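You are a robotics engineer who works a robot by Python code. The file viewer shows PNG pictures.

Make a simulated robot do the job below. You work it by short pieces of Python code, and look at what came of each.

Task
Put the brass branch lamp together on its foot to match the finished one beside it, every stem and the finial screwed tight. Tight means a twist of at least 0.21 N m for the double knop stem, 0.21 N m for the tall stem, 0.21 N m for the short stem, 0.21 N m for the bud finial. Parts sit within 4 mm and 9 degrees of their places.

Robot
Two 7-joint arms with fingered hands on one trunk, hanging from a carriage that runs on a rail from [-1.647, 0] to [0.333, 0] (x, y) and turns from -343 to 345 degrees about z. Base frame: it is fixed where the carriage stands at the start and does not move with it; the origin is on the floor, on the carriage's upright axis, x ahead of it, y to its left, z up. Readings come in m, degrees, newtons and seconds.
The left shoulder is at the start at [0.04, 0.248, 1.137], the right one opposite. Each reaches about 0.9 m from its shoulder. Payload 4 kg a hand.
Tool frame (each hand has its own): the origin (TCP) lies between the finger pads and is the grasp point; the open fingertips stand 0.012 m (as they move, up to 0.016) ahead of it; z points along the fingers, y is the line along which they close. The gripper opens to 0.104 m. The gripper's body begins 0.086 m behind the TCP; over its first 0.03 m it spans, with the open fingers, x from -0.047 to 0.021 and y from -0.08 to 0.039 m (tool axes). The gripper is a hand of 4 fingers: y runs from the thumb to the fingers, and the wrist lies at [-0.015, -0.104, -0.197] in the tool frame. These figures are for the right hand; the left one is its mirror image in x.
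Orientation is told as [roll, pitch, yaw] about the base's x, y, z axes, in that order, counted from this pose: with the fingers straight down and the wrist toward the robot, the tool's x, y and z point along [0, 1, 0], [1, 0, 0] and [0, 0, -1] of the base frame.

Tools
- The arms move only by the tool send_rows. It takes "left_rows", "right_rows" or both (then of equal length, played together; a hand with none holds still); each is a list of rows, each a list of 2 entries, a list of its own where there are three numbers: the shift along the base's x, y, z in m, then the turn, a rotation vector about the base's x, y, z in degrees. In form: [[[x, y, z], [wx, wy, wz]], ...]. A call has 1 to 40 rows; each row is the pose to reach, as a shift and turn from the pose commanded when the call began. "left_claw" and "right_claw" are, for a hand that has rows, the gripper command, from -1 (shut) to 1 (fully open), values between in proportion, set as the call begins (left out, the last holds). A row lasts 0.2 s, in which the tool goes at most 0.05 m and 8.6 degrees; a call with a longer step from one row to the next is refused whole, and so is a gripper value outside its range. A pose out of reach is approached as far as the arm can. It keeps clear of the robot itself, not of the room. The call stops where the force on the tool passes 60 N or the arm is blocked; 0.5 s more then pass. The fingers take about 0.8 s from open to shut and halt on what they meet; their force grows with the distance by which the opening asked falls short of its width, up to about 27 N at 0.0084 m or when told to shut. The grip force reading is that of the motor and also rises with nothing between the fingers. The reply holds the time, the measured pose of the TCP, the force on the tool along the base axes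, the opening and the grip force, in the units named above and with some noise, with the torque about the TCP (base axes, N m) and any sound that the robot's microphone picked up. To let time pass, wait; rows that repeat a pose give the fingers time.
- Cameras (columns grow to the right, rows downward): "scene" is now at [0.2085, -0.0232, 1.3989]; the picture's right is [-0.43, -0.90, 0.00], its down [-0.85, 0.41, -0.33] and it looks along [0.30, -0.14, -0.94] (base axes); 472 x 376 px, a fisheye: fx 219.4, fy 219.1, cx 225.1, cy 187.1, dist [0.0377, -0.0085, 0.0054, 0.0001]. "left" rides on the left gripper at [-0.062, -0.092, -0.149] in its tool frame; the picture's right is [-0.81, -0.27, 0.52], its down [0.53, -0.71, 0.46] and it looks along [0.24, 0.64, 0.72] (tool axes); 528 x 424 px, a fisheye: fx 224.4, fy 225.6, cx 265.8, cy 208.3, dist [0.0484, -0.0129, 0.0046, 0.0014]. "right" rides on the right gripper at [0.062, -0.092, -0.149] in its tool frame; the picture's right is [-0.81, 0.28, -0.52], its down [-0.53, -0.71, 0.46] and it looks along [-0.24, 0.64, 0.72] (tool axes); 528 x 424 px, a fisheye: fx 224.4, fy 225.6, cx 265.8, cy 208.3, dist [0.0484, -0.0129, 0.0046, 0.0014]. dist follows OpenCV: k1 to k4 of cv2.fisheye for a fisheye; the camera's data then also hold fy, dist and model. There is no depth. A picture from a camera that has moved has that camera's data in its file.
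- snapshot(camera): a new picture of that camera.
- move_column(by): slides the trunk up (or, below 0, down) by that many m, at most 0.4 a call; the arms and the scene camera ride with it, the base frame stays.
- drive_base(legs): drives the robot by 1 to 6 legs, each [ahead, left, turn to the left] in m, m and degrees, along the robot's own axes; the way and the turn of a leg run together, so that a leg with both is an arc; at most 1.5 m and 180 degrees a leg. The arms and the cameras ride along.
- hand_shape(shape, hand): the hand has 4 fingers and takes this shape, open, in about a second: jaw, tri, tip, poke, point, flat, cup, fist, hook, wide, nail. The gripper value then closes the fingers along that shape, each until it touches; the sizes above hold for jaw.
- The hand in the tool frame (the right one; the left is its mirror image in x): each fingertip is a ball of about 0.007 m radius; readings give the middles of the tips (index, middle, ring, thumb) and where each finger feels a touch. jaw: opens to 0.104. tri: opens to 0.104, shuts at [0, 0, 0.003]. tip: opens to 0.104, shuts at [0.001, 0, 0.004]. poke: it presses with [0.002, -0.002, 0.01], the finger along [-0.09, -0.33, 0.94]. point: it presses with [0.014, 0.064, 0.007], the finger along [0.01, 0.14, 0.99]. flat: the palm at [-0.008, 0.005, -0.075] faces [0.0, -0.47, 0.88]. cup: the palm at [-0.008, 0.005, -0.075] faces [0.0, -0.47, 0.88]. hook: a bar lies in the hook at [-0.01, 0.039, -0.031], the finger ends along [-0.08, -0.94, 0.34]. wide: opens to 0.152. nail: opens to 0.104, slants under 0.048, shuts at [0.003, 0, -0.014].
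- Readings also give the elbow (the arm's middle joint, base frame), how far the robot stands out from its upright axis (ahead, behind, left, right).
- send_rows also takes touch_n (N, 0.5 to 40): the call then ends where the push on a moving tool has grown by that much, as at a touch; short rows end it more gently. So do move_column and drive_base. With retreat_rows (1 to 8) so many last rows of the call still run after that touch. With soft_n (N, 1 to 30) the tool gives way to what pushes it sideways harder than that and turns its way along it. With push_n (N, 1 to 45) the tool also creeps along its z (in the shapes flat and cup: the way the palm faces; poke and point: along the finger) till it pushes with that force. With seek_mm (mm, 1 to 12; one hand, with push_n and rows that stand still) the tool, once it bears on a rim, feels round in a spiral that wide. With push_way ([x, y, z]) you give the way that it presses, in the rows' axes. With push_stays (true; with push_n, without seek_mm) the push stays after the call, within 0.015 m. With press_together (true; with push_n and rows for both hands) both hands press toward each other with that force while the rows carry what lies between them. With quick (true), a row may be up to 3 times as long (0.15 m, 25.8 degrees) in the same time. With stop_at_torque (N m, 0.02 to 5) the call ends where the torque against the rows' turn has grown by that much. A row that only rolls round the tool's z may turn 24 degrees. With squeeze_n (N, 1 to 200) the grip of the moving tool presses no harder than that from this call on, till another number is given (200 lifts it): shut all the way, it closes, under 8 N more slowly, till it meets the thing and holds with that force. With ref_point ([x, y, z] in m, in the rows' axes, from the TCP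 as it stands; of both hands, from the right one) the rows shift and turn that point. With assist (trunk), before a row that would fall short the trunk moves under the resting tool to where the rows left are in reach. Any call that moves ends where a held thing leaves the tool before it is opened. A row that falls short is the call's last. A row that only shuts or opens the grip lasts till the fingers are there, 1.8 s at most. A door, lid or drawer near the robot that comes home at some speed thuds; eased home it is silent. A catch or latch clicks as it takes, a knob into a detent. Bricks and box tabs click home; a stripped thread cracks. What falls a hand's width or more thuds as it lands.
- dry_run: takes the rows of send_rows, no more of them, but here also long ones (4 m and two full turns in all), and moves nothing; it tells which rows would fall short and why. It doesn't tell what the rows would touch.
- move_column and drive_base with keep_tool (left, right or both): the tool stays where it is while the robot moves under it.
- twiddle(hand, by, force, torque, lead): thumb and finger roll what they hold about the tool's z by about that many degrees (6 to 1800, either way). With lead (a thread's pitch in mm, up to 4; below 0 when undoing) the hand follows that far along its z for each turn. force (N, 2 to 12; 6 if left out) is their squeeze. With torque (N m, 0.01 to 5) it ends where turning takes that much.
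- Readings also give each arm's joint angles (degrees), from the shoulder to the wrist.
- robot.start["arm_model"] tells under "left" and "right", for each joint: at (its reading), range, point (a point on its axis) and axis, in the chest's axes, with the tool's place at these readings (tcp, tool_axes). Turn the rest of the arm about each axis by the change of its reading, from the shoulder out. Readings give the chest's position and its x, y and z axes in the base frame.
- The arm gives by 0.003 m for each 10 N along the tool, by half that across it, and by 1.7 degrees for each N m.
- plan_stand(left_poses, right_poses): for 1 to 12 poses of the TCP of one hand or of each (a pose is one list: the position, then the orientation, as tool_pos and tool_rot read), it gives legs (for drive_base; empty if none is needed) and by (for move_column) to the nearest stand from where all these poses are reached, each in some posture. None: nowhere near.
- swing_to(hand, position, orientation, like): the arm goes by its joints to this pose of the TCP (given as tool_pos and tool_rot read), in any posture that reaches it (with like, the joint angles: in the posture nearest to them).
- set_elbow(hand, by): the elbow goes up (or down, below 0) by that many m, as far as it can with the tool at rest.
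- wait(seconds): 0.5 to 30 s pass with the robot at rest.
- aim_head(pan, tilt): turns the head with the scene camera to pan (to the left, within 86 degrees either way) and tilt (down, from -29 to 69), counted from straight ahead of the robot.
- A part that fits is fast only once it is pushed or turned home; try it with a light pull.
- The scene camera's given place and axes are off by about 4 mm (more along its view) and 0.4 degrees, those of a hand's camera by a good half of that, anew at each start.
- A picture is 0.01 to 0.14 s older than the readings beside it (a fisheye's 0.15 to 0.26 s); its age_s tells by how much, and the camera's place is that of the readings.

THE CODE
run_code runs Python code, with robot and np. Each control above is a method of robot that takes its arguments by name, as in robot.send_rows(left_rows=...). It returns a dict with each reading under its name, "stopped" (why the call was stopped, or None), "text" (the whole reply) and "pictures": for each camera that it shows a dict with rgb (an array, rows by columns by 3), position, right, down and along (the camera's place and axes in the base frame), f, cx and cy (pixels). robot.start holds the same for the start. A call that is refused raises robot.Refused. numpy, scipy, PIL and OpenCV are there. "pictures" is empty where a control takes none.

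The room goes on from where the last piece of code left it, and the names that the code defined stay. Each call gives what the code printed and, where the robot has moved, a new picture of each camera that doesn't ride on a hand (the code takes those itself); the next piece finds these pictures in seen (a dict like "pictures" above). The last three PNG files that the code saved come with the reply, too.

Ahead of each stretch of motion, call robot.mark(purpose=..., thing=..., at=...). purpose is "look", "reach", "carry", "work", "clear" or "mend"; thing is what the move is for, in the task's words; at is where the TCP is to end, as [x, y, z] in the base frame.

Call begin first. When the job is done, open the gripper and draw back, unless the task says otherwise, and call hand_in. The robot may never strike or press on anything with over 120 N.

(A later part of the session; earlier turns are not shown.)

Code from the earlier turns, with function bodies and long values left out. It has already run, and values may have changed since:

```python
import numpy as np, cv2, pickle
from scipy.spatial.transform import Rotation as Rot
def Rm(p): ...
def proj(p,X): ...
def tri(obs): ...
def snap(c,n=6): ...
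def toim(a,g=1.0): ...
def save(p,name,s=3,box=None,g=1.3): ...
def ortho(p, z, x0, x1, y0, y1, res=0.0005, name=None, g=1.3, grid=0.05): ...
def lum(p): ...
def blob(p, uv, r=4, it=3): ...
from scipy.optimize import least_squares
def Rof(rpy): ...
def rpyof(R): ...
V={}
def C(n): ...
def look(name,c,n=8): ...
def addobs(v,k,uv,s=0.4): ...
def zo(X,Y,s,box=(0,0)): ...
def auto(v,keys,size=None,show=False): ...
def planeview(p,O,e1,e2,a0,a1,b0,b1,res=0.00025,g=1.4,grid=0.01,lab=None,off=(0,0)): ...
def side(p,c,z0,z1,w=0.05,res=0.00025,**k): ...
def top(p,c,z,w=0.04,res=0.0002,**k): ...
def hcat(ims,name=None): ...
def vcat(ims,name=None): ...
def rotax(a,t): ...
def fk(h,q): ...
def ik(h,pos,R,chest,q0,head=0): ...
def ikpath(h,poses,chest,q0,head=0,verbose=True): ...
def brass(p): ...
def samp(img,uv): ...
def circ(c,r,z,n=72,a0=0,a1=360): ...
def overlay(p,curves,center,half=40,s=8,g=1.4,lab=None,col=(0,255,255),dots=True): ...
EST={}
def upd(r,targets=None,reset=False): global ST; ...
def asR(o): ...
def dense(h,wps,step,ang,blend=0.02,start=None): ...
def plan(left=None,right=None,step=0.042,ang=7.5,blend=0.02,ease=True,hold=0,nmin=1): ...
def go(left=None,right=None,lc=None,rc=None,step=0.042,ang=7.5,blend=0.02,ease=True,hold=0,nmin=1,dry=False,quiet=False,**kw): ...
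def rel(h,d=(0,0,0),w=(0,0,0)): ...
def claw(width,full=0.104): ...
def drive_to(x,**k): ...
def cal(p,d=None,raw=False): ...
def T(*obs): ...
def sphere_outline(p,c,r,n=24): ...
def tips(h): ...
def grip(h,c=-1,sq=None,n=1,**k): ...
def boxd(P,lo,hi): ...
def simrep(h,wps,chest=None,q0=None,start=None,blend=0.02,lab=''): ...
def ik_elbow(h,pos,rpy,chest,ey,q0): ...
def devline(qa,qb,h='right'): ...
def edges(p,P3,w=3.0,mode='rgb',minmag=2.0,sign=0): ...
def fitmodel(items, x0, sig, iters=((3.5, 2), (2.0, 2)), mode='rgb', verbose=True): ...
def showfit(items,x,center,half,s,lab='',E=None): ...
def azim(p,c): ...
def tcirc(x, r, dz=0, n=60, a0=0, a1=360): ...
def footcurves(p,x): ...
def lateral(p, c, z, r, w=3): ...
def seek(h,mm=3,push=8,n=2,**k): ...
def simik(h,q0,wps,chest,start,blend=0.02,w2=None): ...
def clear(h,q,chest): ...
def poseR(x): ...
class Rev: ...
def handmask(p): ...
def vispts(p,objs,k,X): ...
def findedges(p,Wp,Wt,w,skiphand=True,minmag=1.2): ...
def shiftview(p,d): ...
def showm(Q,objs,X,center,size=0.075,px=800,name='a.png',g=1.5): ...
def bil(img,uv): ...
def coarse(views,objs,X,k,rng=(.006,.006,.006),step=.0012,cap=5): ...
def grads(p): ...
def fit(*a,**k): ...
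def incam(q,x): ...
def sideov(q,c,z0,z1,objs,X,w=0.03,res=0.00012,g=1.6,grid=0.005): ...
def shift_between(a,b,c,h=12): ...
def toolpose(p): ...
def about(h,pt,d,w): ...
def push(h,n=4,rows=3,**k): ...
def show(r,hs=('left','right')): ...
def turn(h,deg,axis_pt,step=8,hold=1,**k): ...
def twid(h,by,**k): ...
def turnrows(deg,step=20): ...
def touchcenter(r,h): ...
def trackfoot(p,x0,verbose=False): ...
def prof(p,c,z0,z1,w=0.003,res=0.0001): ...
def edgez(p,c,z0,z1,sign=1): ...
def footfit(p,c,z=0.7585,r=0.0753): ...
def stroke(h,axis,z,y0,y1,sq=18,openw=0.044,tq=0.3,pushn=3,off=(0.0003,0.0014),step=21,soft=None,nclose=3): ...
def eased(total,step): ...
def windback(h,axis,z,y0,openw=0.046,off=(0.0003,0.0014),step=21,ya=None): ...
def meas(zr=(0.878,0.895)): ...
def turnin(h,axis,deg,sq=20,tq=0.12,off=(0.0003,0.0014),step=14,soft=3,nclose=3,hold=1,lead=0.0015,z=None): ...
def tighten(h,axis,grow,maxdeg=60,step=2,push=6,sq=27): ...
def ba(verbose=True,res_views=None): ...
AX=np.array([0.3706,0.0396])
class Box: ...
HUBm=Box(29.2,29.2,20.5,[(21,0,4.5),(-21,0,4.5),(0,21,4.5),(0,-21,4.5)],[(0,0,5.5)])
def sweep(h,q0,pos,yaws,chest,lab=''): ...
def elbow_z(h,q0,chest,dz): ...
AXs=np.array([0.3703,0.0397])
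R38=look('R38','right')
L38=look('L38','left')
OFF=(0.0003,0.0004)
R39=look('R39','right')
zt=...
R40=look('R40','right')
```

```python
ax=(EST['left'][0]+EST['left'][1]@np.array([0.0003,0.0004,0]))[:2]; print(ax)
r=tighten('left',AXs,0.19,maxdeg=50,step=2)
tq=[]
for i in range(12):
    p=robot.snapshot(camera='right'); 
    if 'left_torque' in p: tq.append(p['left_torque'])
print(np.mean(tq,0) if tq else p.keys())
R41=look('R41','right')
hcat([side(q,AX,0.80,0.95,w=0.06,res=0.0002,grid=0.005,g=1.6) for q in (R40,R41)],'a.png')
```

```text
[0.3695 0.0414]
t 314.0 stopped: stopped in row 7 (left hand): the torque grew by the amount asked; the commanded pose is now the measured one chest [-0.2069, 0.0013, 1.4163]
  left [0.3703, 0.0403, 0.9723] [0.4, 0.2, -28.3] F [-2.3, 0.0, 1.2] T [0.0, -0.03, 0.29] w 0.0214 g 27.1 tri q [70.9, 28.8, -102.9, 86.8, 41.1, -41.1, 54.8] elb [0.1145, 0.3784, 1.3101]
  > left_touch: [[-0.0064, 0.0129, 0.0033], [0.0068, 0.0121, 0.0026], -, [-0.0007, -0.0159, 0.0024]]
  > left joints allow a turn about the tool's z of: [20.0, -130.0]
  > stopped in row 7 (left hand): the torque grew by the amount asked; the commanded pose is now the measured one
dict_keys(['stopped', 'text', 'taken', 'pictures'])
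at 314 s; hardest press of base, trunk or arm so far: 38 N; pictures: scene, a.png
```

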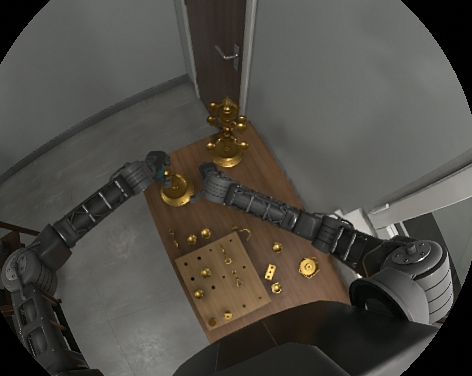

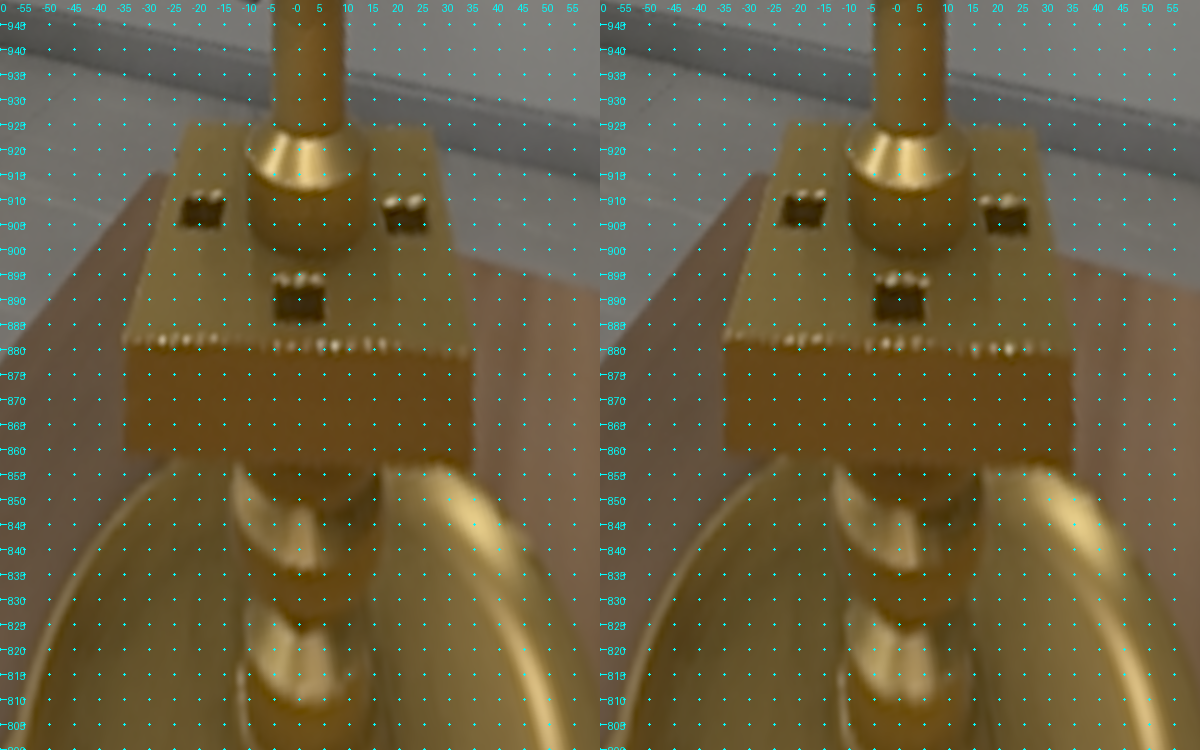

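```python
r=turn('left',-3,AXs,step=1,hold=2,push_n=6,stop_at_torque=0.1)
R42=look('R42','right'); L42=look('L42','left')
objs={'hub':HUBm}
X,Q=fit([R42,L42],objs,{'hub':[0.3703,0.0396,0.886,0,0,np.radians(18)]},{'hub':[.003,.003,.003,.02,.02,.08]},ws=(3,2,1.5,1.5))
hcat([sideov(q,AX,0.84,0.95,objs,X,w=0.055,res=0.00015) for q in Q],'a.png')
```

```text
t 315.1 stopped: None chest [-0.2068, 0.0015, 1.4164]
  left [0.3704, 0.0402, 0.972] [0.4, 0.0, -31.2] F [-3.3, 1.4, 6.3] T [0.04, 0.05, 0.35] w 0.0216 g 27.3 tri q [71.4, 29.0, -103.6, 86.3, 43.2, -38.8, 51.1] elb [0.1168, 0.3753, 1.3122]
  > left_mean force: [-3.01, 1.05, 5.99]
  > left_touch: [[-0.007, 0.0129, 0.003], [0.0087, 0.0132, 0.0033], -, [-0.0011, -0.0153, 0.0027]]
  > left joints allow a turn about the tool's z of: [20.0, -130.0]
  hub [0.3721 0.0399 0.885 ] tilt [ 0.2 -0.8 17.8] sd [0.8 0.8 0.8] [0.4 0.3 0.2]
  pts [(0, 'hub', 237, 0.35), (1, 'hub', 246, 0.38)]
at 315 s; hardest press of base, trunk or arm so far: 38 N; pictures: scene, a.png
```

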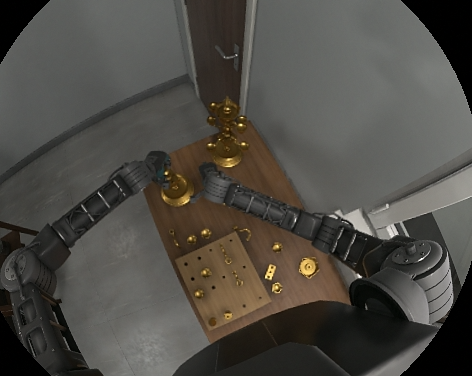

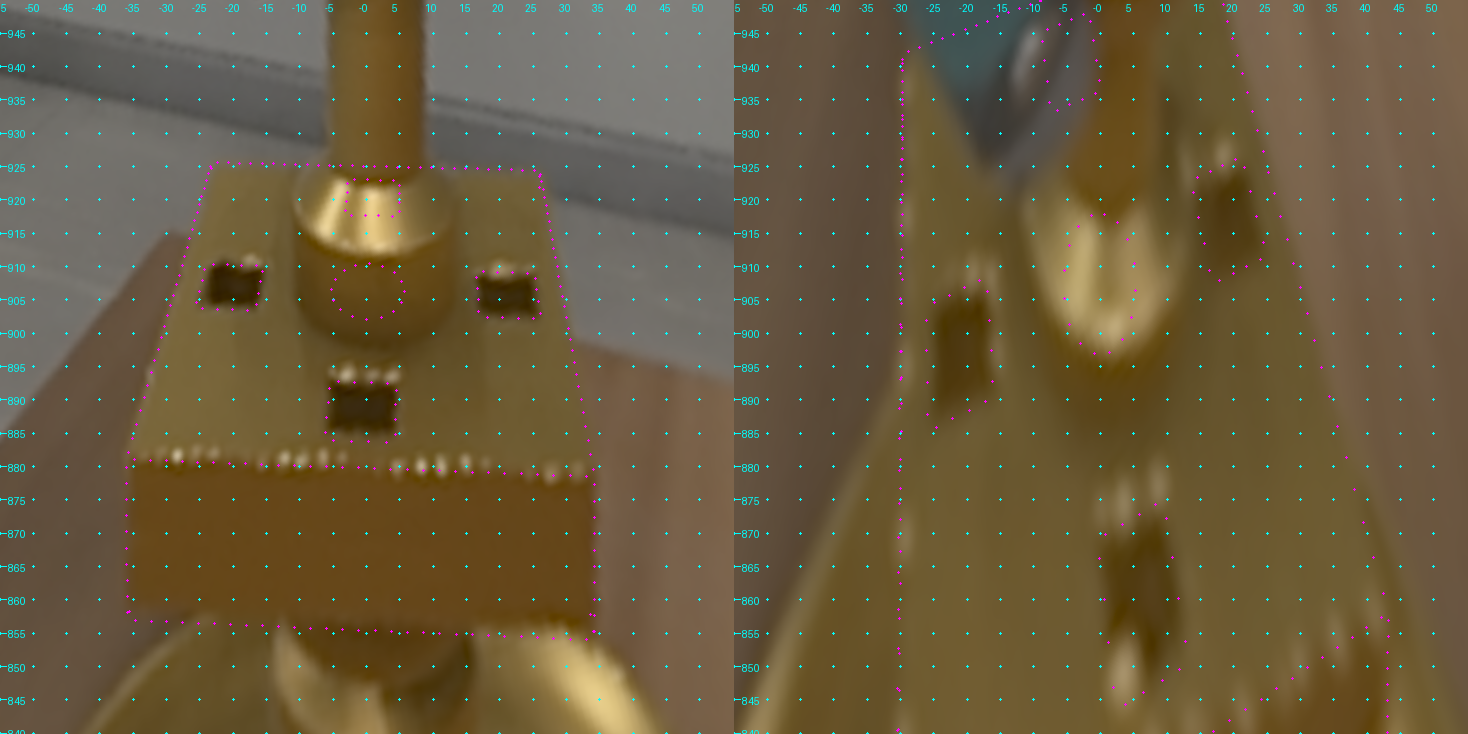

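```python
def best(c,n=4,names=None):
    c=np.array(c); o=[]
    for k in (names or V):
        try: p=C(k)
        except Exception as e: continue
        d=c-p['position']; D=np.linalg.norm(d); a=np.degrees(np.arccos(d@p['along']/D)); u,v=proj(p,c)
        H,W=p['rgb'].shape[:2]
        if a>64 or not(10<u<W-10 and 10<v<H-10): continue
        if p.get('cam') in('left','right'):
            handmask(p)
        o.append((round(D,3),k,round(a),int(u),int(v),round(azim(p,c)),round(np.degrees(np.arcsin(-d[2]/D)))))
    return sorted(o)[:n]
for nm,c in dict(stand=[0.17,0.13,0.77],ly1=[0.25,-0.16,0.76],ly2=[0.08,-0.14,0.76],rackL=[0.035,-0.03,0.8],fin200=[0.385,-0.26,0.915],fin110=[0.419,-0.187,0.915]).items():
    print(nm,best(c,14))
```

```text
stand [(np.float64(0.265), 'R14', 64, 21, 301, -41, 64), (np.float64(0.272), 'L27', 63, 510, 298, -7, 65), (np.float64(0.293), 'L17', 57, 473, 314, 9, 72), (np.float64(0.298), 'R23', 62, 14, 245, -82, 58), (np.float64(0.298), 'R24', 62, 14, 244, -82, 58), (np.float64(0.298), 'R26', 62, 14, 243, -82, 58), (np.float64(0.298), 'R27', 62, 13, 246, -82, 58), (np.float64(0.298), 'R28', 62, 13, 245, -82, 58), (np.float64(0.298), 'tmp', 62, 14, 245, -82, 58), (np.float64(0.299), 'R17', 62, 14, 244, -82, 58), (np.float64(0.299), 'R18', 62, 14, 244, -82, 58), (np.float64(0.299), 'R19', 62, 14, 244, -82, 58), (np.float64(0.299), 'R22', 62, 14, 244, -82, 58), (np.float64(0.299), 'R25', 62, 14, 243, -82, 58)]
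ly1 [(np.float64(0.203), 'R12', 35, 129, 175, -170, 56), (np.float64(0.203), 'R13', 35, 130, 178, -170, 56), (np.float64(0.209), 'R11', 35, 131, 179, -171, 56), (np.float64(0.271), 'R10', 30, 148, 192, -164, 58), (np.float64(0.3), 'R25', 33, 256, 340, 114, 61), (np.float64(0.301), 'R17', 33, 256, 340, 114, 61), (np.float64(0.301), 'R18', 33, 256, 340, 114, 61), (np.float64(0.301), 'R19', 33, 256, 340, 114, 61), (np.float64(0.301), 'R20', 33, 256, 340, 114, 61), (np.float64(0.301), 'R21', 33, 256, 340, 114, 61), (np.float64(0.301), 'R22', 33, 256, 340, 114, 61), (np.float64(0.301), 'R23', 33, 257, 340, 113, 61), (np.float64(0.301), 'R24', 33, 257, 340, 113, 61), (np.float64(0.301), 'R26', 33, 257, 340, 114, 61)]
ly2 [(np.float64(0.212), 'R32', 14, 217, 185, 179, 50), (np.float64(0.241), 'R10', 58, 64, 334, -61, 74), (np.float64(0.244), 'R31', 16, 204, 204, 179, 56), (np.float64(0.385), 'R8', 36, 195, 334, 118, 75), (np.float64(0.416), 'L23', 53, 456, 109, 52, 37), (np.float64(0.416), 'L27', 54, 455, 101, 51, 38), (np.float64(0.418), 'L30', 59, 506, 220, 61, 56), (np.float64(0.443), 'L17', 60, 499, 126, 58, 41), (np.float64(0.455), 'R1', 42, 215, 370, 85, 69), (np.float64(0.457), 'L32', 18, 197, 199, 167, 31), (np.float64(0.471), 'L6', 18, 208, 166, 157, 28), (np.float64(0.491), 'R2', 18, 249, 278, 139, 60), (np.float64(0.503), 'L31', 11, 222, 216, 167, 39), (np.float64(0.511), 'L33', 54, 443, 79, 68, 33)]
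rackL [(np.float64(0.188), 'R32', 50, 88, 114, -130, 41), (np.float64(0.216), 'R31', 46, 91, 149, -130, 49), (np.float64(0.333), 'R8', 44, 120, 312, -89, 86), (np.float64(0.388), 'L6', 22, 179, 207, 172, 28), (np.float64(0.39), 'L32', 27, 166, 248, -176, 30), (np.float64(0.393), 'R1', 50, 150, 374, 42, 78), (np.float64(0.413), 'R2', 22, 200, 266, 159, 69), (np.float64(0.417), 'L10', 57, 478, 116, 65, 40), (np.float64(0.417), 'L11', 57, 478, 116, 65, 40), (np.float64(0.417), 'L12', 57, 478, 116, 65, 40), (np.float64(0.417), 'L13', 57, 478, 115, 65, 40), (np.float64(0.417), 'L14', 57, 477, 116, 65, 40), (np.float64(0.417), 'L15', 57, 477, 116, 65, 40), (np.float64(0.417), 'L16', 57, 478, 115, 65, 40)]
fin200 [(np.float64(0.26), 'R13', 50, 307, 11, 162, 3), (np.float64(0.263), 'R11', 49, 304, 14, 162, 4), (np.float64(0.289), 'R10', 34, 306, 76, 167, 15), (np.float64(0.315), 'R36', 34, 399, 228, 125, 21), (np.float64(0.315), 'R39', 34, 399, 229, 125, 21), (np.float64(0.316), 'R37', 34, 399, 229, 125, 21), (np.float64(0.316), 'R38', 34, 399, 228, 125, 21), (np.float64(0.316), 'R40', 34, 399, 229, 125, 21), (np.float64(0.316), 'R41', 34, 399, 229, 125, 21), (np.float64(0.316), 'R42', 34, 399, 229, 125, 21), (np.float64(0.321), 'R27', 40, 416, 259, 129, 20), (np.float64(0.321), 'R28', 40, 416, 258, 129, 20), (np.float64(0.322), 'R17', 39, 415, 258, 130, 20), (np.float64(0.322), 'R18', 39, 415, 258, 130, 20)]
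fin110 [(np.float64(0.286), 'R36', 25, 363, 182, 140, 23), (np.float64(0.286), 'R39', 25, 362, 182, 140, 23), (np.float64(0.287), 'R37', 25, 363, 182, 140, 23), (np.float64(0.287), 'R38', 25, 363, 182, 140, 23), (np.float64(0.287), 'R40', 25, 363, 182, 140, 23), (np.float64(0.287), 'R41', 25, 363, 182, 140, 23), (np.float64(0.287), 'R42', 25, 363, 182, 140, 23), (np.float64(0.298), 'R25', 30, 385, 207, 145, 21), (np.float64(0.298), 'R27', 30, 385, 208, 145, 21), (np.float64(0.298), 'R28', 30, 385, 207, 145, 21), (np.float64(0.298), 'tmp', 30, 385, 207, 145, 21), (np.float64(0.299), 'R16', 63, 480, 352, 124, 10), (np.float64(0.299), 'R17', 30, 384, 206, 145, 21), (np.float64(0.299), 'R18', 30, 384, 206, 145, 21)]
at 315 s; hardest press of base, trunk or arm so far: 38 N; pictures: none, as the robot has not moved
```

```python
ims=[top(C('R12'),[0.25,-0.16],0.7605,w=0.06,res=0.0002,g=1.6,lab='R12'),top(C('R25'),[0.25,-0.16],0.7605,w=0.06,res=0.0002,g=1.6,lab='R25'),top(C('R32'),[0.08,-0.14],0.7605,w=0.06,res=0.0002,g=1.6,lab='R32')]
hcat(ims,'a.png')
ims=[planeview(C(k),[0.069,-0.030,0],[1,0,0],[0,0,1],-0.15,0.02,0.77,0.85,res=0.0002,g=1.6,lab=k) for k in('R32','R31')]
vcat(ims,'b.png')
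e=np.array([np.cos(np.radians(20)),np.sin(np.radians(20)),0])
ims=[planeview(C(k),[0.4385,-0.2402,0],-e,[0,0,1],-0.125,0.125,0.87,1.16,res=0.0003,g=1.6,lab=k) for k in('R25','R42')]
hcat(ims,'c.png')
```

```text
at 315 s; hardest press of base, trunk or arm so far: 38 N; pictures: a.png, b.png, c.png
```

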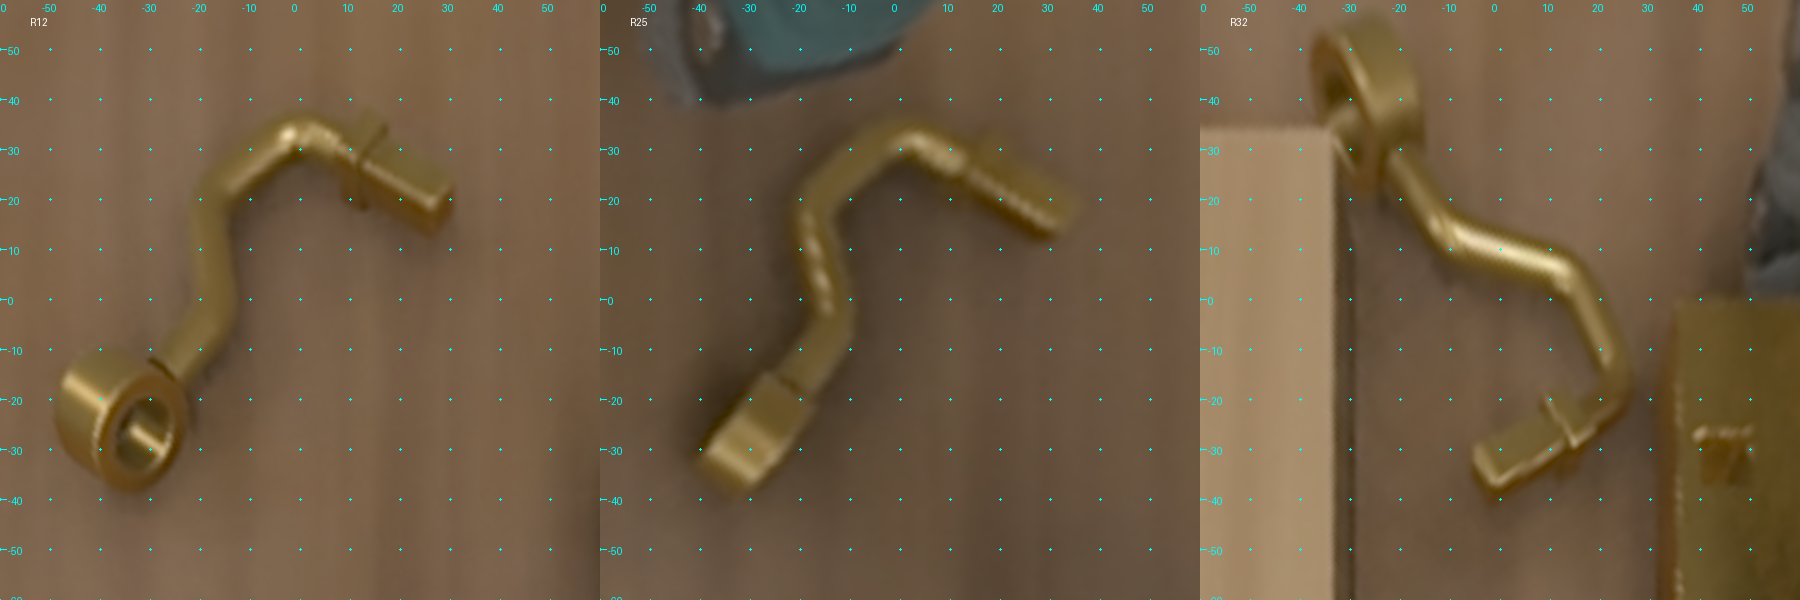

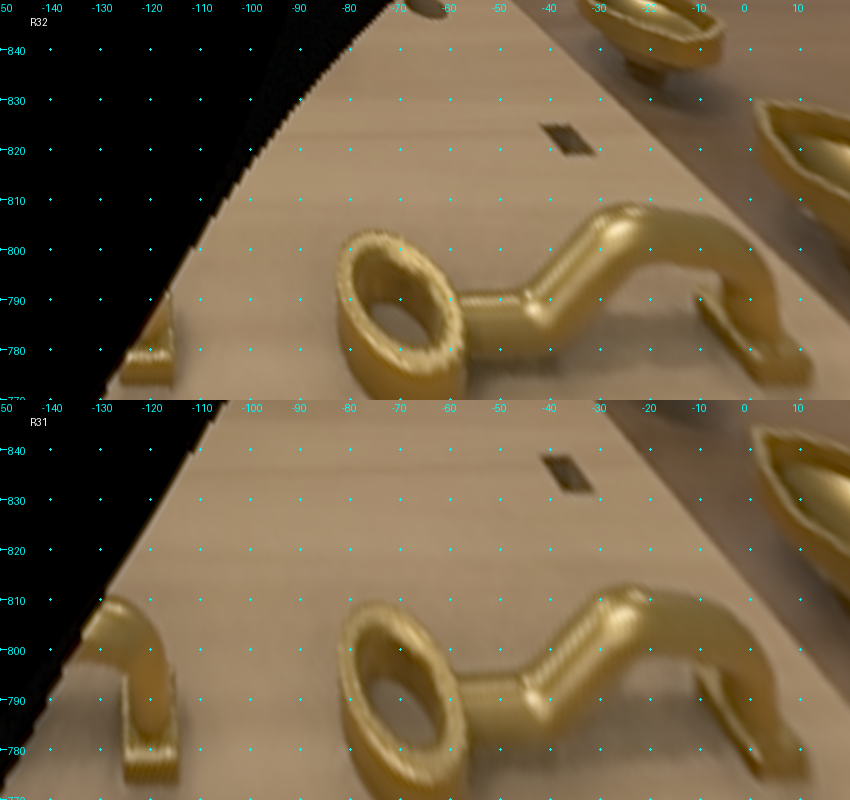

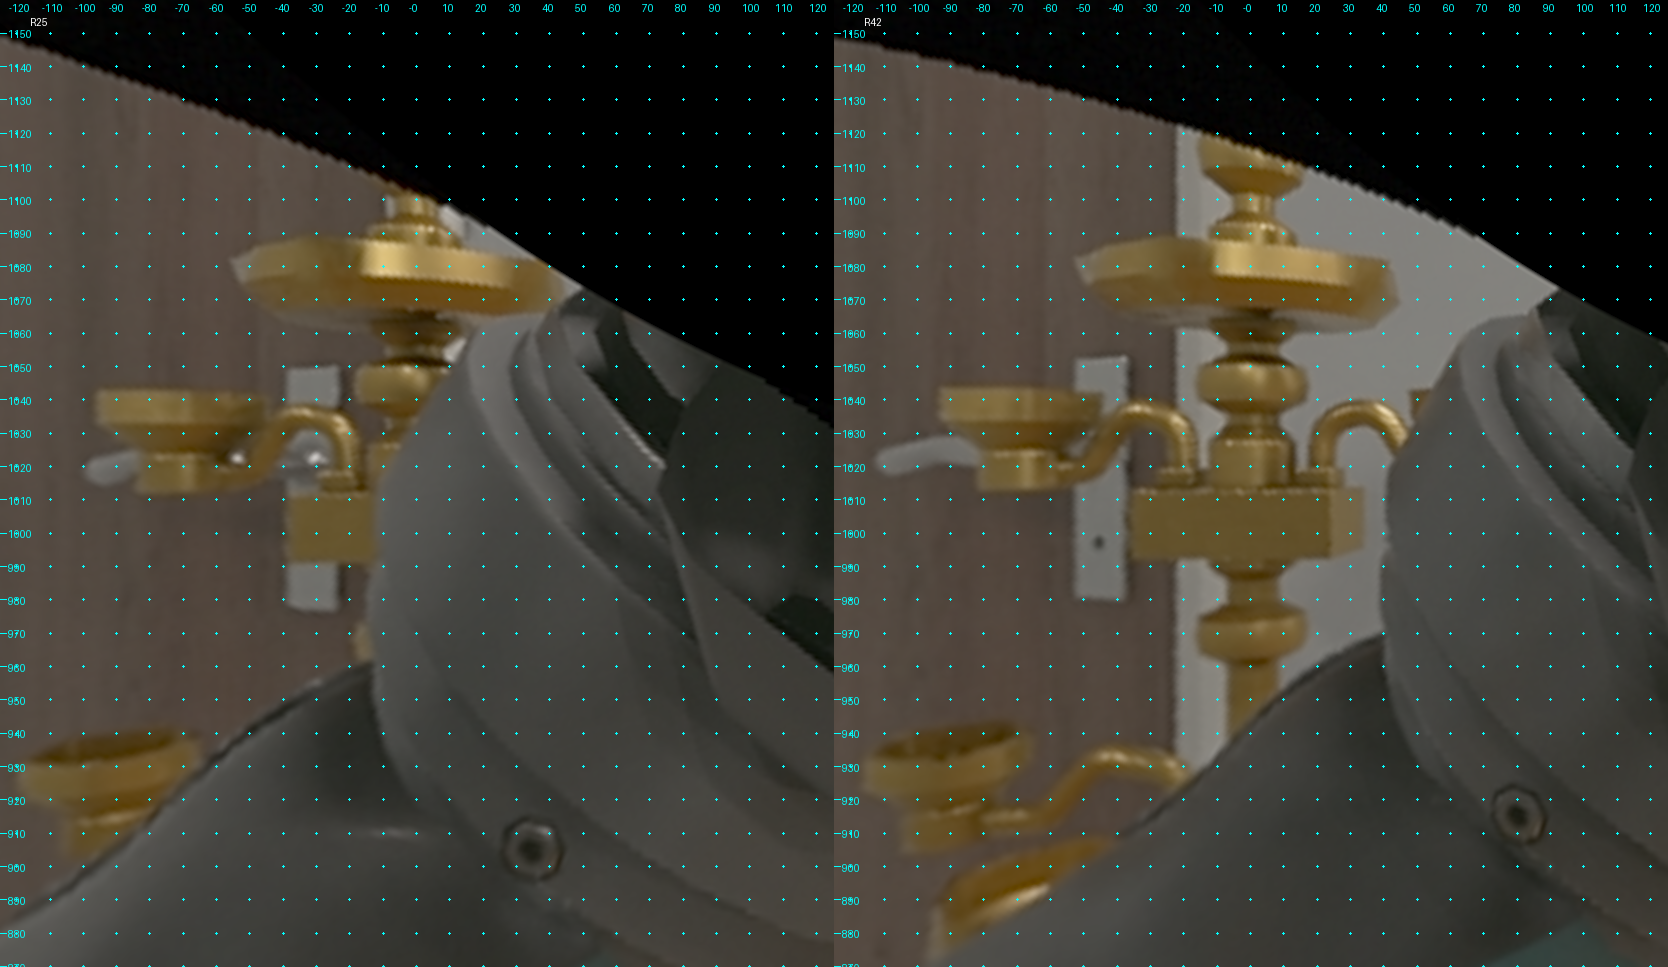

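```python
class Arm:
    # frame: x=u outward, z=w up, origin under the flange on the peg's axis; sizes in mm
    def __init__(s,par): s.set(par); s.n0=None
    def set(s,par):
        s.par=dict(par); g=s.par
        s.pl=np.array([[0,0,g['t']]]+[[g['u%d'%i],0,g['w%d'%i]] for i in range(g['np'])]+[[g['uc']-g['ro'],0,g['w%d'%(g['np']-1)]]])/1e3
    def boxes(s):
        g=s.par; return [(np.array([-g['a'],-g['a'],-g['L']])/1e3,np.array([g['a'],g['a'],0])/1e3),(np.array([-g['hu'],-g['hv'],0])/1e3,np.array([g['hu'],g['hv'],g['t']])/1e3)]
    def inside(s,X,m=0.0005):
        g=s.par; o=np.zeros(X.shape[:-1],bool)
        for lo,hi in s.boxes(): o|=((X>lo+m)&(X<hi-m)).all(-1)
        rr=np.hypot(X[...,0]-g['uc']/1e3,X[...,1]); o|=(rr<g['ro']/1e3-m)&(rr>g['ri']/1e3+m)&(X[...,2]>g['z0']/1e3+m)&(X[...,2]<g['z1']/1e3-m)
        for a,b in zip(s.pl[:-1],s.pl[1:]):
            t=np.clip((X-a)@(b-a)/((b-a)@(b-a)),0,1); o|=np.linalg.norm(X-a-t[...,None]*(b-a),axis=-1)<g['r']/1e3-m
        return o
    def pts(s,cam):
        g=s.par; P=[];Tn=[]
        def seg(a,b,n):
            a=np.array(a,float);b=np.array(b,float); t=(np.arange(n)+.5)/n; P.append(a+t[:,None]*(b-a)); Tn.append(np.tile((b-a)/np.linalg.norm(b-a),(n,1)))
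        for bi,(lo,hi) in enumerate(s.boxes()):
            c=[(lo[0],lo[1]),(hi[0],lo[1]),(hi[0],hi[1]),(lo[0],hi[1])]
            for i in range(4):
                for z in ((lo[2],) if bi==0 else (lo[2],hi[2])): seg((*c[i],z),(*c[(i+1)%4],z),4 if bi==0 or i%2==0 else 8)
                seg((*c[i],lo[2]),(*c[i],hi[2]),10 if bi==0 else 1)
        for (a,b),n in zip(zip(s.pl[:-1],s.pl[1:]),g['ns']):
            d=(b-a)/np.linalg.norm(b-a); nn=np.cross(d,cam-(a+b)/2); nn/=np.linalg.norm(nn)
            for sg in(-1,1): seg(a+sg*nn*g['r']/1e3,b+sg*nn*g['r']/1e3,n)
        c=np.array([g['uc']/1e3,0,0])
        for r,n in((g['ro']/1e3,32),(g['ri']/1e3,16)):
            for z in(g['z0']/1e3,g['z1']/1e3):
                t=np.linspace(0,2*np.pi,n,endpoint=False); P.append(c+np.stack([r*np.cos(t),r*np.sin(t),z+0*t],1)); Tn.append(np.stack([-np.sin(t),np.cos(t),0*t],1))
        cc=cam-c; ph=np.arctan2(cc[1],cc[0]); ac=np.arccos(min(1,g['ro']/1e3/np.hypot(cc[0],cc[1])))
        for sg in(-1,1):
            e=c+g['ro']/1e3*np.array([np.cos(ph+sg*ac),np.sin(ph+sg*ac),0]); seg(e+[0,0,g['z0']/1e3],e+[0,0,g['z1']/1e3],6)
        return np.vstack(P),np.vstack(Tn)
def visidx(p,objs,k,X):
    m=objs[k]; x=X[k]; R=poseR(x); cam=(p['position']-x[:3])@R
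    P,Tn=m.pts(cam); Wp=P@R.T+x[:3]; d=p['position']-Wp; d/=np.linalg.norm(d,axis=1)[:,None]
    S=Wp[:,None]+d[:,None]*np.arange(0.0003,0.11,0.001)[None,:,None]; ok=np.ones(len(P),bool)
    for kk,mm in objs.items(): ok&=~mm.inside((S-X[kk][:3])@poseR(X[kk])).any(1)
    return np.where(ok)[0],P,Tn,cam
def xof(pos,R):
    z=R[:,2]; ax=np.cross([0,0,1],z); s_=np.linalg.norm(ax); rv=ax/s_*np.arctan2(s_,z[2]) if s_>1e-9 else np.zeros(3)
    Rz=Rot.from_rotvec(rv).as_matrix().T@R
    return np.array([*pos,rv[0],rv[1],np.arctan2(Rz[1,0],Rz[0,0])])
def Ruw(u,w):
    w=np.array(w,float); w/=np.linalg.norm(w); u=np.array(u,float); u-=w*(u@w); u/=np.linalg.norm(u); return np.stack([u,np.cross(w,u),w],1)
LP=dict(a=4,L=18,hu=5,hv=10,t=3,r=3.7,np=4,u0=0,w0=13,u1=6,w1=20.5,u2=22,w2=24,u3=42,w3=6.5,uc=71,ro=11.3,ri=6,z0=0.5,z1=12.5,ns=[4,4,8,12,8])
LAm=Arm(LP)
XA1=xof([0.2755,-0.1735,0.766],Ruw([-0.86,0.51,0],[0.51,0.86,0]))
XA2=xof([0.053,-0.152,0.766],Ruw([0.86,0.51,0],[0.51,-0.86,0]))
XA3=xof([0.069,-0.030,0.782],Ruw([-1,0,0],[0,0,1]))
S6=[.005,.005,.005,.15,.15,.15]
res_={}
for nm,x0,vs_ in(('a1',XA1,['R12','R25','R10']),('a2',XA2,['R32','R31']),('a3',XA3,['R32','R31','R8'])):
    vw=[C(k) for k in vs_]; ob={'a':LAm}
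    X=coarse(vw,ob,{'a':x0},'a',rng=(.006,.006,.004),step=.001)
    X,Q=fit(vw,ob,X,{'a':S6},ws=(4,3,2,1.5)); res_[nm]=(X['a'],Q,vs_)
    c=X['a'][:3]+poseR(X['a'])@[0.035,0,0.005]
    showm(Q,ob,X,c,size=0.06,px=600,name={'a1':'a','a2':'b','a3':'c'}[nm]+'.png')
```

```text
a [ 0.2781 -0.1742  0.7588] tilt [-77.   48.3 147.6] sd [0.7 0.7 0.8] [0.5 0.4 0.5]
  pts [(0, 'a', 175, 0.38), (1, 'a', 208, 0.5), (2, 'a', 172, 0.38)]
  a [ 0.0484 -0.1466  0.7655] tilt [76.4 48.1 33.8] sd [1.1 0.8 1.5] [0.6 0.5 0.8]
  pts [(0, 'a', 182, 0.39), (1, 'a', 190, 0.44)]
  a [ 0.0699 -0.0286  0.7816] tilt [  2.5  -1.3 180.5] sd [0.7 0.7 0.8] [0.5 0.4 0.2]
  pts [(0, 'a', 176, 0.41), (1, 'a', 170, 0.37), (2, 'a', 180, 0.27)]
at 315 s; hardest press of base, trunk or arm so far: 38 N; pictures: a.png, b.png, c.png
```

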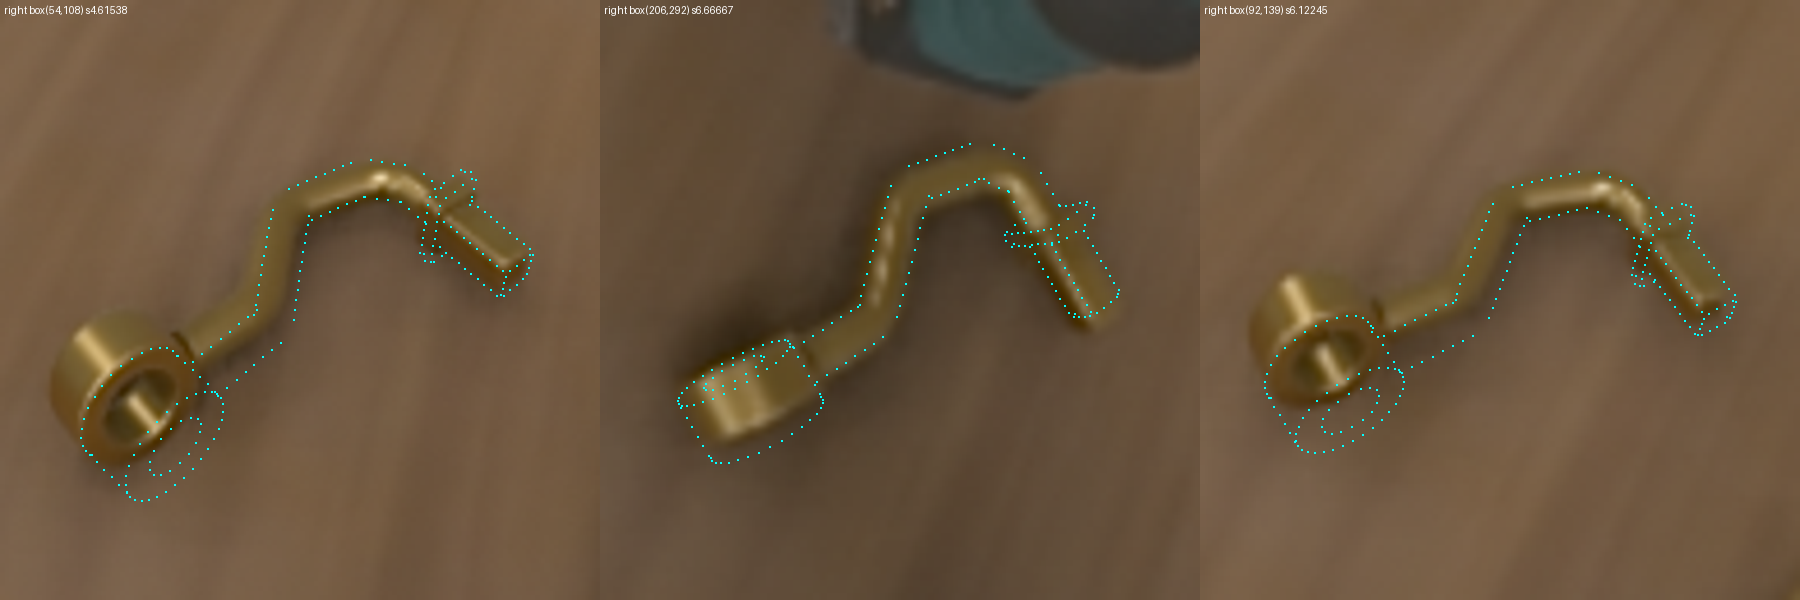

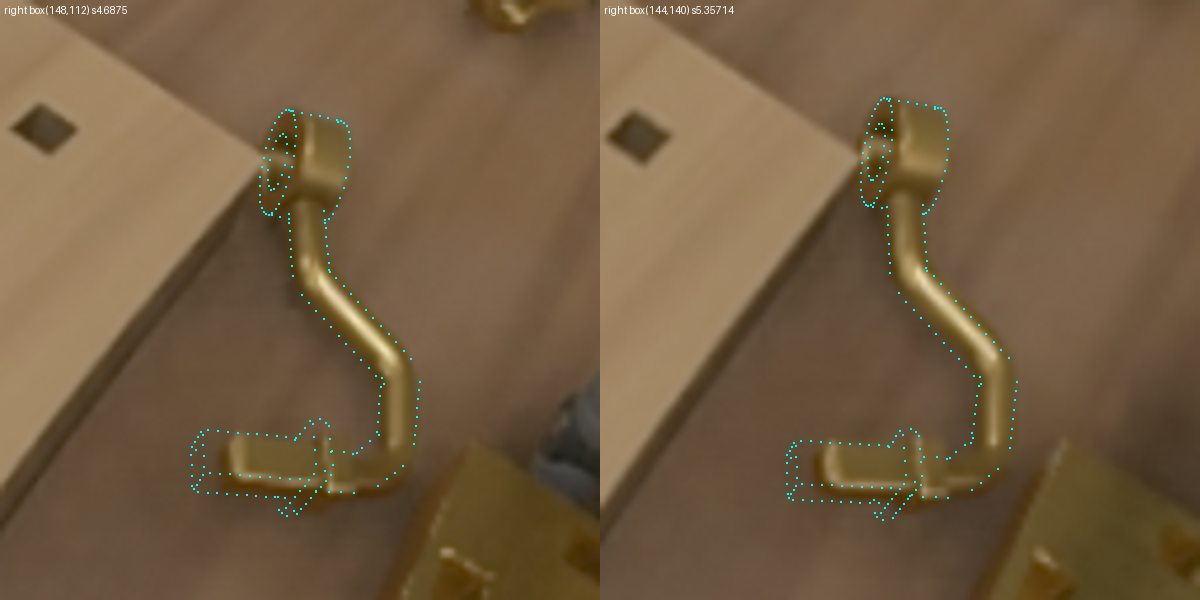

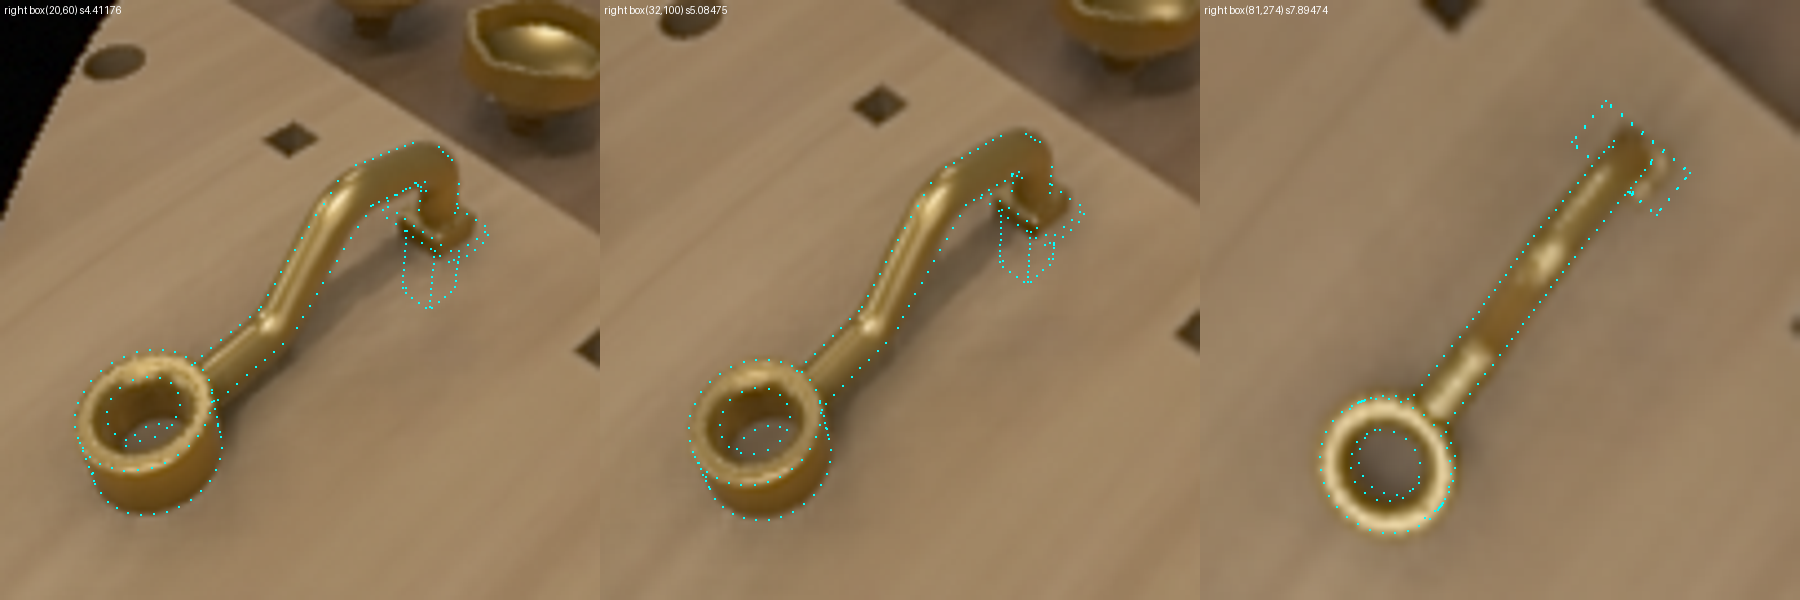

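```python
def ptfit(obs,x0):
    def f(x): return np.concatenate([proj(q,poseR(x)@np.array(m)/1e3+x[:3])-np.array(uv) for q,m,uv in obs])
    s=least_squares(f,x0); print(np.round(s.x[:3],4),np.round(np.degrees(s.x[3:]),1),np.round(s.fun,1)); return s.x
def bx(X,Y,box,s): return (box[0]+X/s-.5,box[1]+Y/s-.5)
a,b=C('R12'),C('R25')
obs=[(a,(71,0,.5),bx(140,408,(54,108),4.615)),(a,(0,0,-18),bx(515,272,(54,108),4.615)),(a,(22,0,24),bx(287,205,(54,108),4.615)),(a,(42,0,6.5),bx(268,312,(54,108),4.615)),
     (b,(71,0,6.5),bx(155,385,(206,292),6.667)),(b,(0,0,-18),bx(500,308,(206,292),6.667)),(b,(22,0,24),bx(305,185,(206,292),6.667)),(b,(42,0,6.5),bx(275,325,(206,292),6.667))]
XA1=ptfit(obs,XA1); print(poseR(XA1))
def fitshape(m,sets,keys,sig,ws=(3,2,1.5,1.5),vs=(.001,.12),skip=None):
    # sets: list of (x0,views)
    par0=dict(m.par); n=len(keys); x0=[np.array([par0[k] for k in keys],float)]; SG=[np.array(sig,float)]
    for x,vw in sets:
        x0.append(np.array(x)); SG.append(np.array(S6))
        for v in vw: x0.append(np.zeros(6)); SG.append(np.array([vs[0]]*3+[np.radians(vs[1])]*3))
    x0=np.concatenate(x0); SG=np.concatenate(SG); z=np.zeros(len(x0))
    def un(z):
        x=x0+z*SG; m.set({**par0,**dict(zip(keys,x[:n]))}); o=[]; i=n
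        for _,vw in sets:
            xx=x[i:i+6]; i+=6; Q=[]
            for v in vw: Q.append(shiftview(v,x[i:i+6])); i+=6
            o.append((xx,Q))
        return o
    for w in ws:
        D=[]
        for si,(xx,Q) in enumerate(un(z)):
            R=poseR(xx)
            for j,q in enumerate(Q):
                idx,P,Tn,cam=visidx(q,{'a':m},'a',{'a':xx})
                if skip: idx=idx[~skip(si,P[idx])]
                e,nn,ok=findedges(q,P[idx]@R.T+xx[:3],Tn[idx]@R.T,w,False); D.append((si,j,idx[ok],cam,e[ok],nn[ok]))
        def res(z):
            o=un(z); r=np.concatenate([((proj(o[si][1][j],m.pts(cam)[0][idx]@poseR(o[si][0]).T+o[si][0][:3])-e)*nn).sum(1) for si,j,idx,cam,e,nn in D])
            c=max(.45,w/4); return np.concatenate([np.sign(r)*np.sqrt(np.log1p((r/c)**2))*c/.8,z])
        z=least_squares(res,z,method='lm',max_nfev=12*len(z)).x
    o=un(z); print({k:round(float(m.par[k]),1) for k in keys}); return o
LAm.set({**LP,'hv':8,'hu':5,'ri':7,'L':17})
keys=['a','L','hu','hv','t','r','w0','u1','w1','u2','w2','u3','w3','uc','ro','ri','z0','z1']
sets=[(XA1,[C(k) for k in('R12','R25','R10')]),(res_['a3'][0],[C(k) for k in('R32','R31','R8')])]
o=fitshape(LAm,sets,keys,[.5,2,1,2,.7,.5]+[2]*8+[1,1,1.5,1.5],skip=lambda si,P:(P[:,2]<-1e-4)&(si==1))
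for (xx,Q),nm in zip(o,'ab'):
    print(np.round(xx[:3],4),np.round(poseR(xx),3))
    showm(Q,{'a':LAm},{'a':xx},xx[:3]+poseR(xx)@[0.035,0,0.005],size=0.055,px=650,name=nm+'.png')
```

```text
[ 0.2751 -0.1743  0.7615] [-82.1  56.9 151.9] [ 1.4  0.4  0.2 -0.   0.3  0.7 -1.5 -1.8 -0.7  1.  -0.4  1.2  0.1  0.2  0.  -1.5]
[[-0.8053  0.1913  0.5612]
 [ 0.5821  0.0746  0.8097]
 [ 0.113   0.9787 -0.1714]]
{'a': 3.7, 'L': 17.1, 'hu': 5.3, 'hv': 6.3, 't': 3.7, 'r': 4.0, 'w0': 14.1, 'u1': 4.8, 'w1': 19.8, 'u2': 23.9, 'w2': 23.5, 'u3': 43.1, 'w3': 5.8, 'uc': 70.8, 'ro': 11.3, 'ri': 7.4, 'z0': 0.8, 'z1': 12.2}
[ 0.2747 -0.1747  0.7628] [[-0.798  0.177  0.576]
 [ 0.597  0.103  0.796]
 [ 0.081  0.979 -0.188]]
[ 0.0696 -0.0293  0.7819] [[-1.     0.005 -0.026]
 [-0.005 -1.    -0.004]
 [-0.026 -0.004  1.   ]]
at 315 s; hardest press of base, trunk or arm so far: 38 N; pictures: a.png, b.png
```

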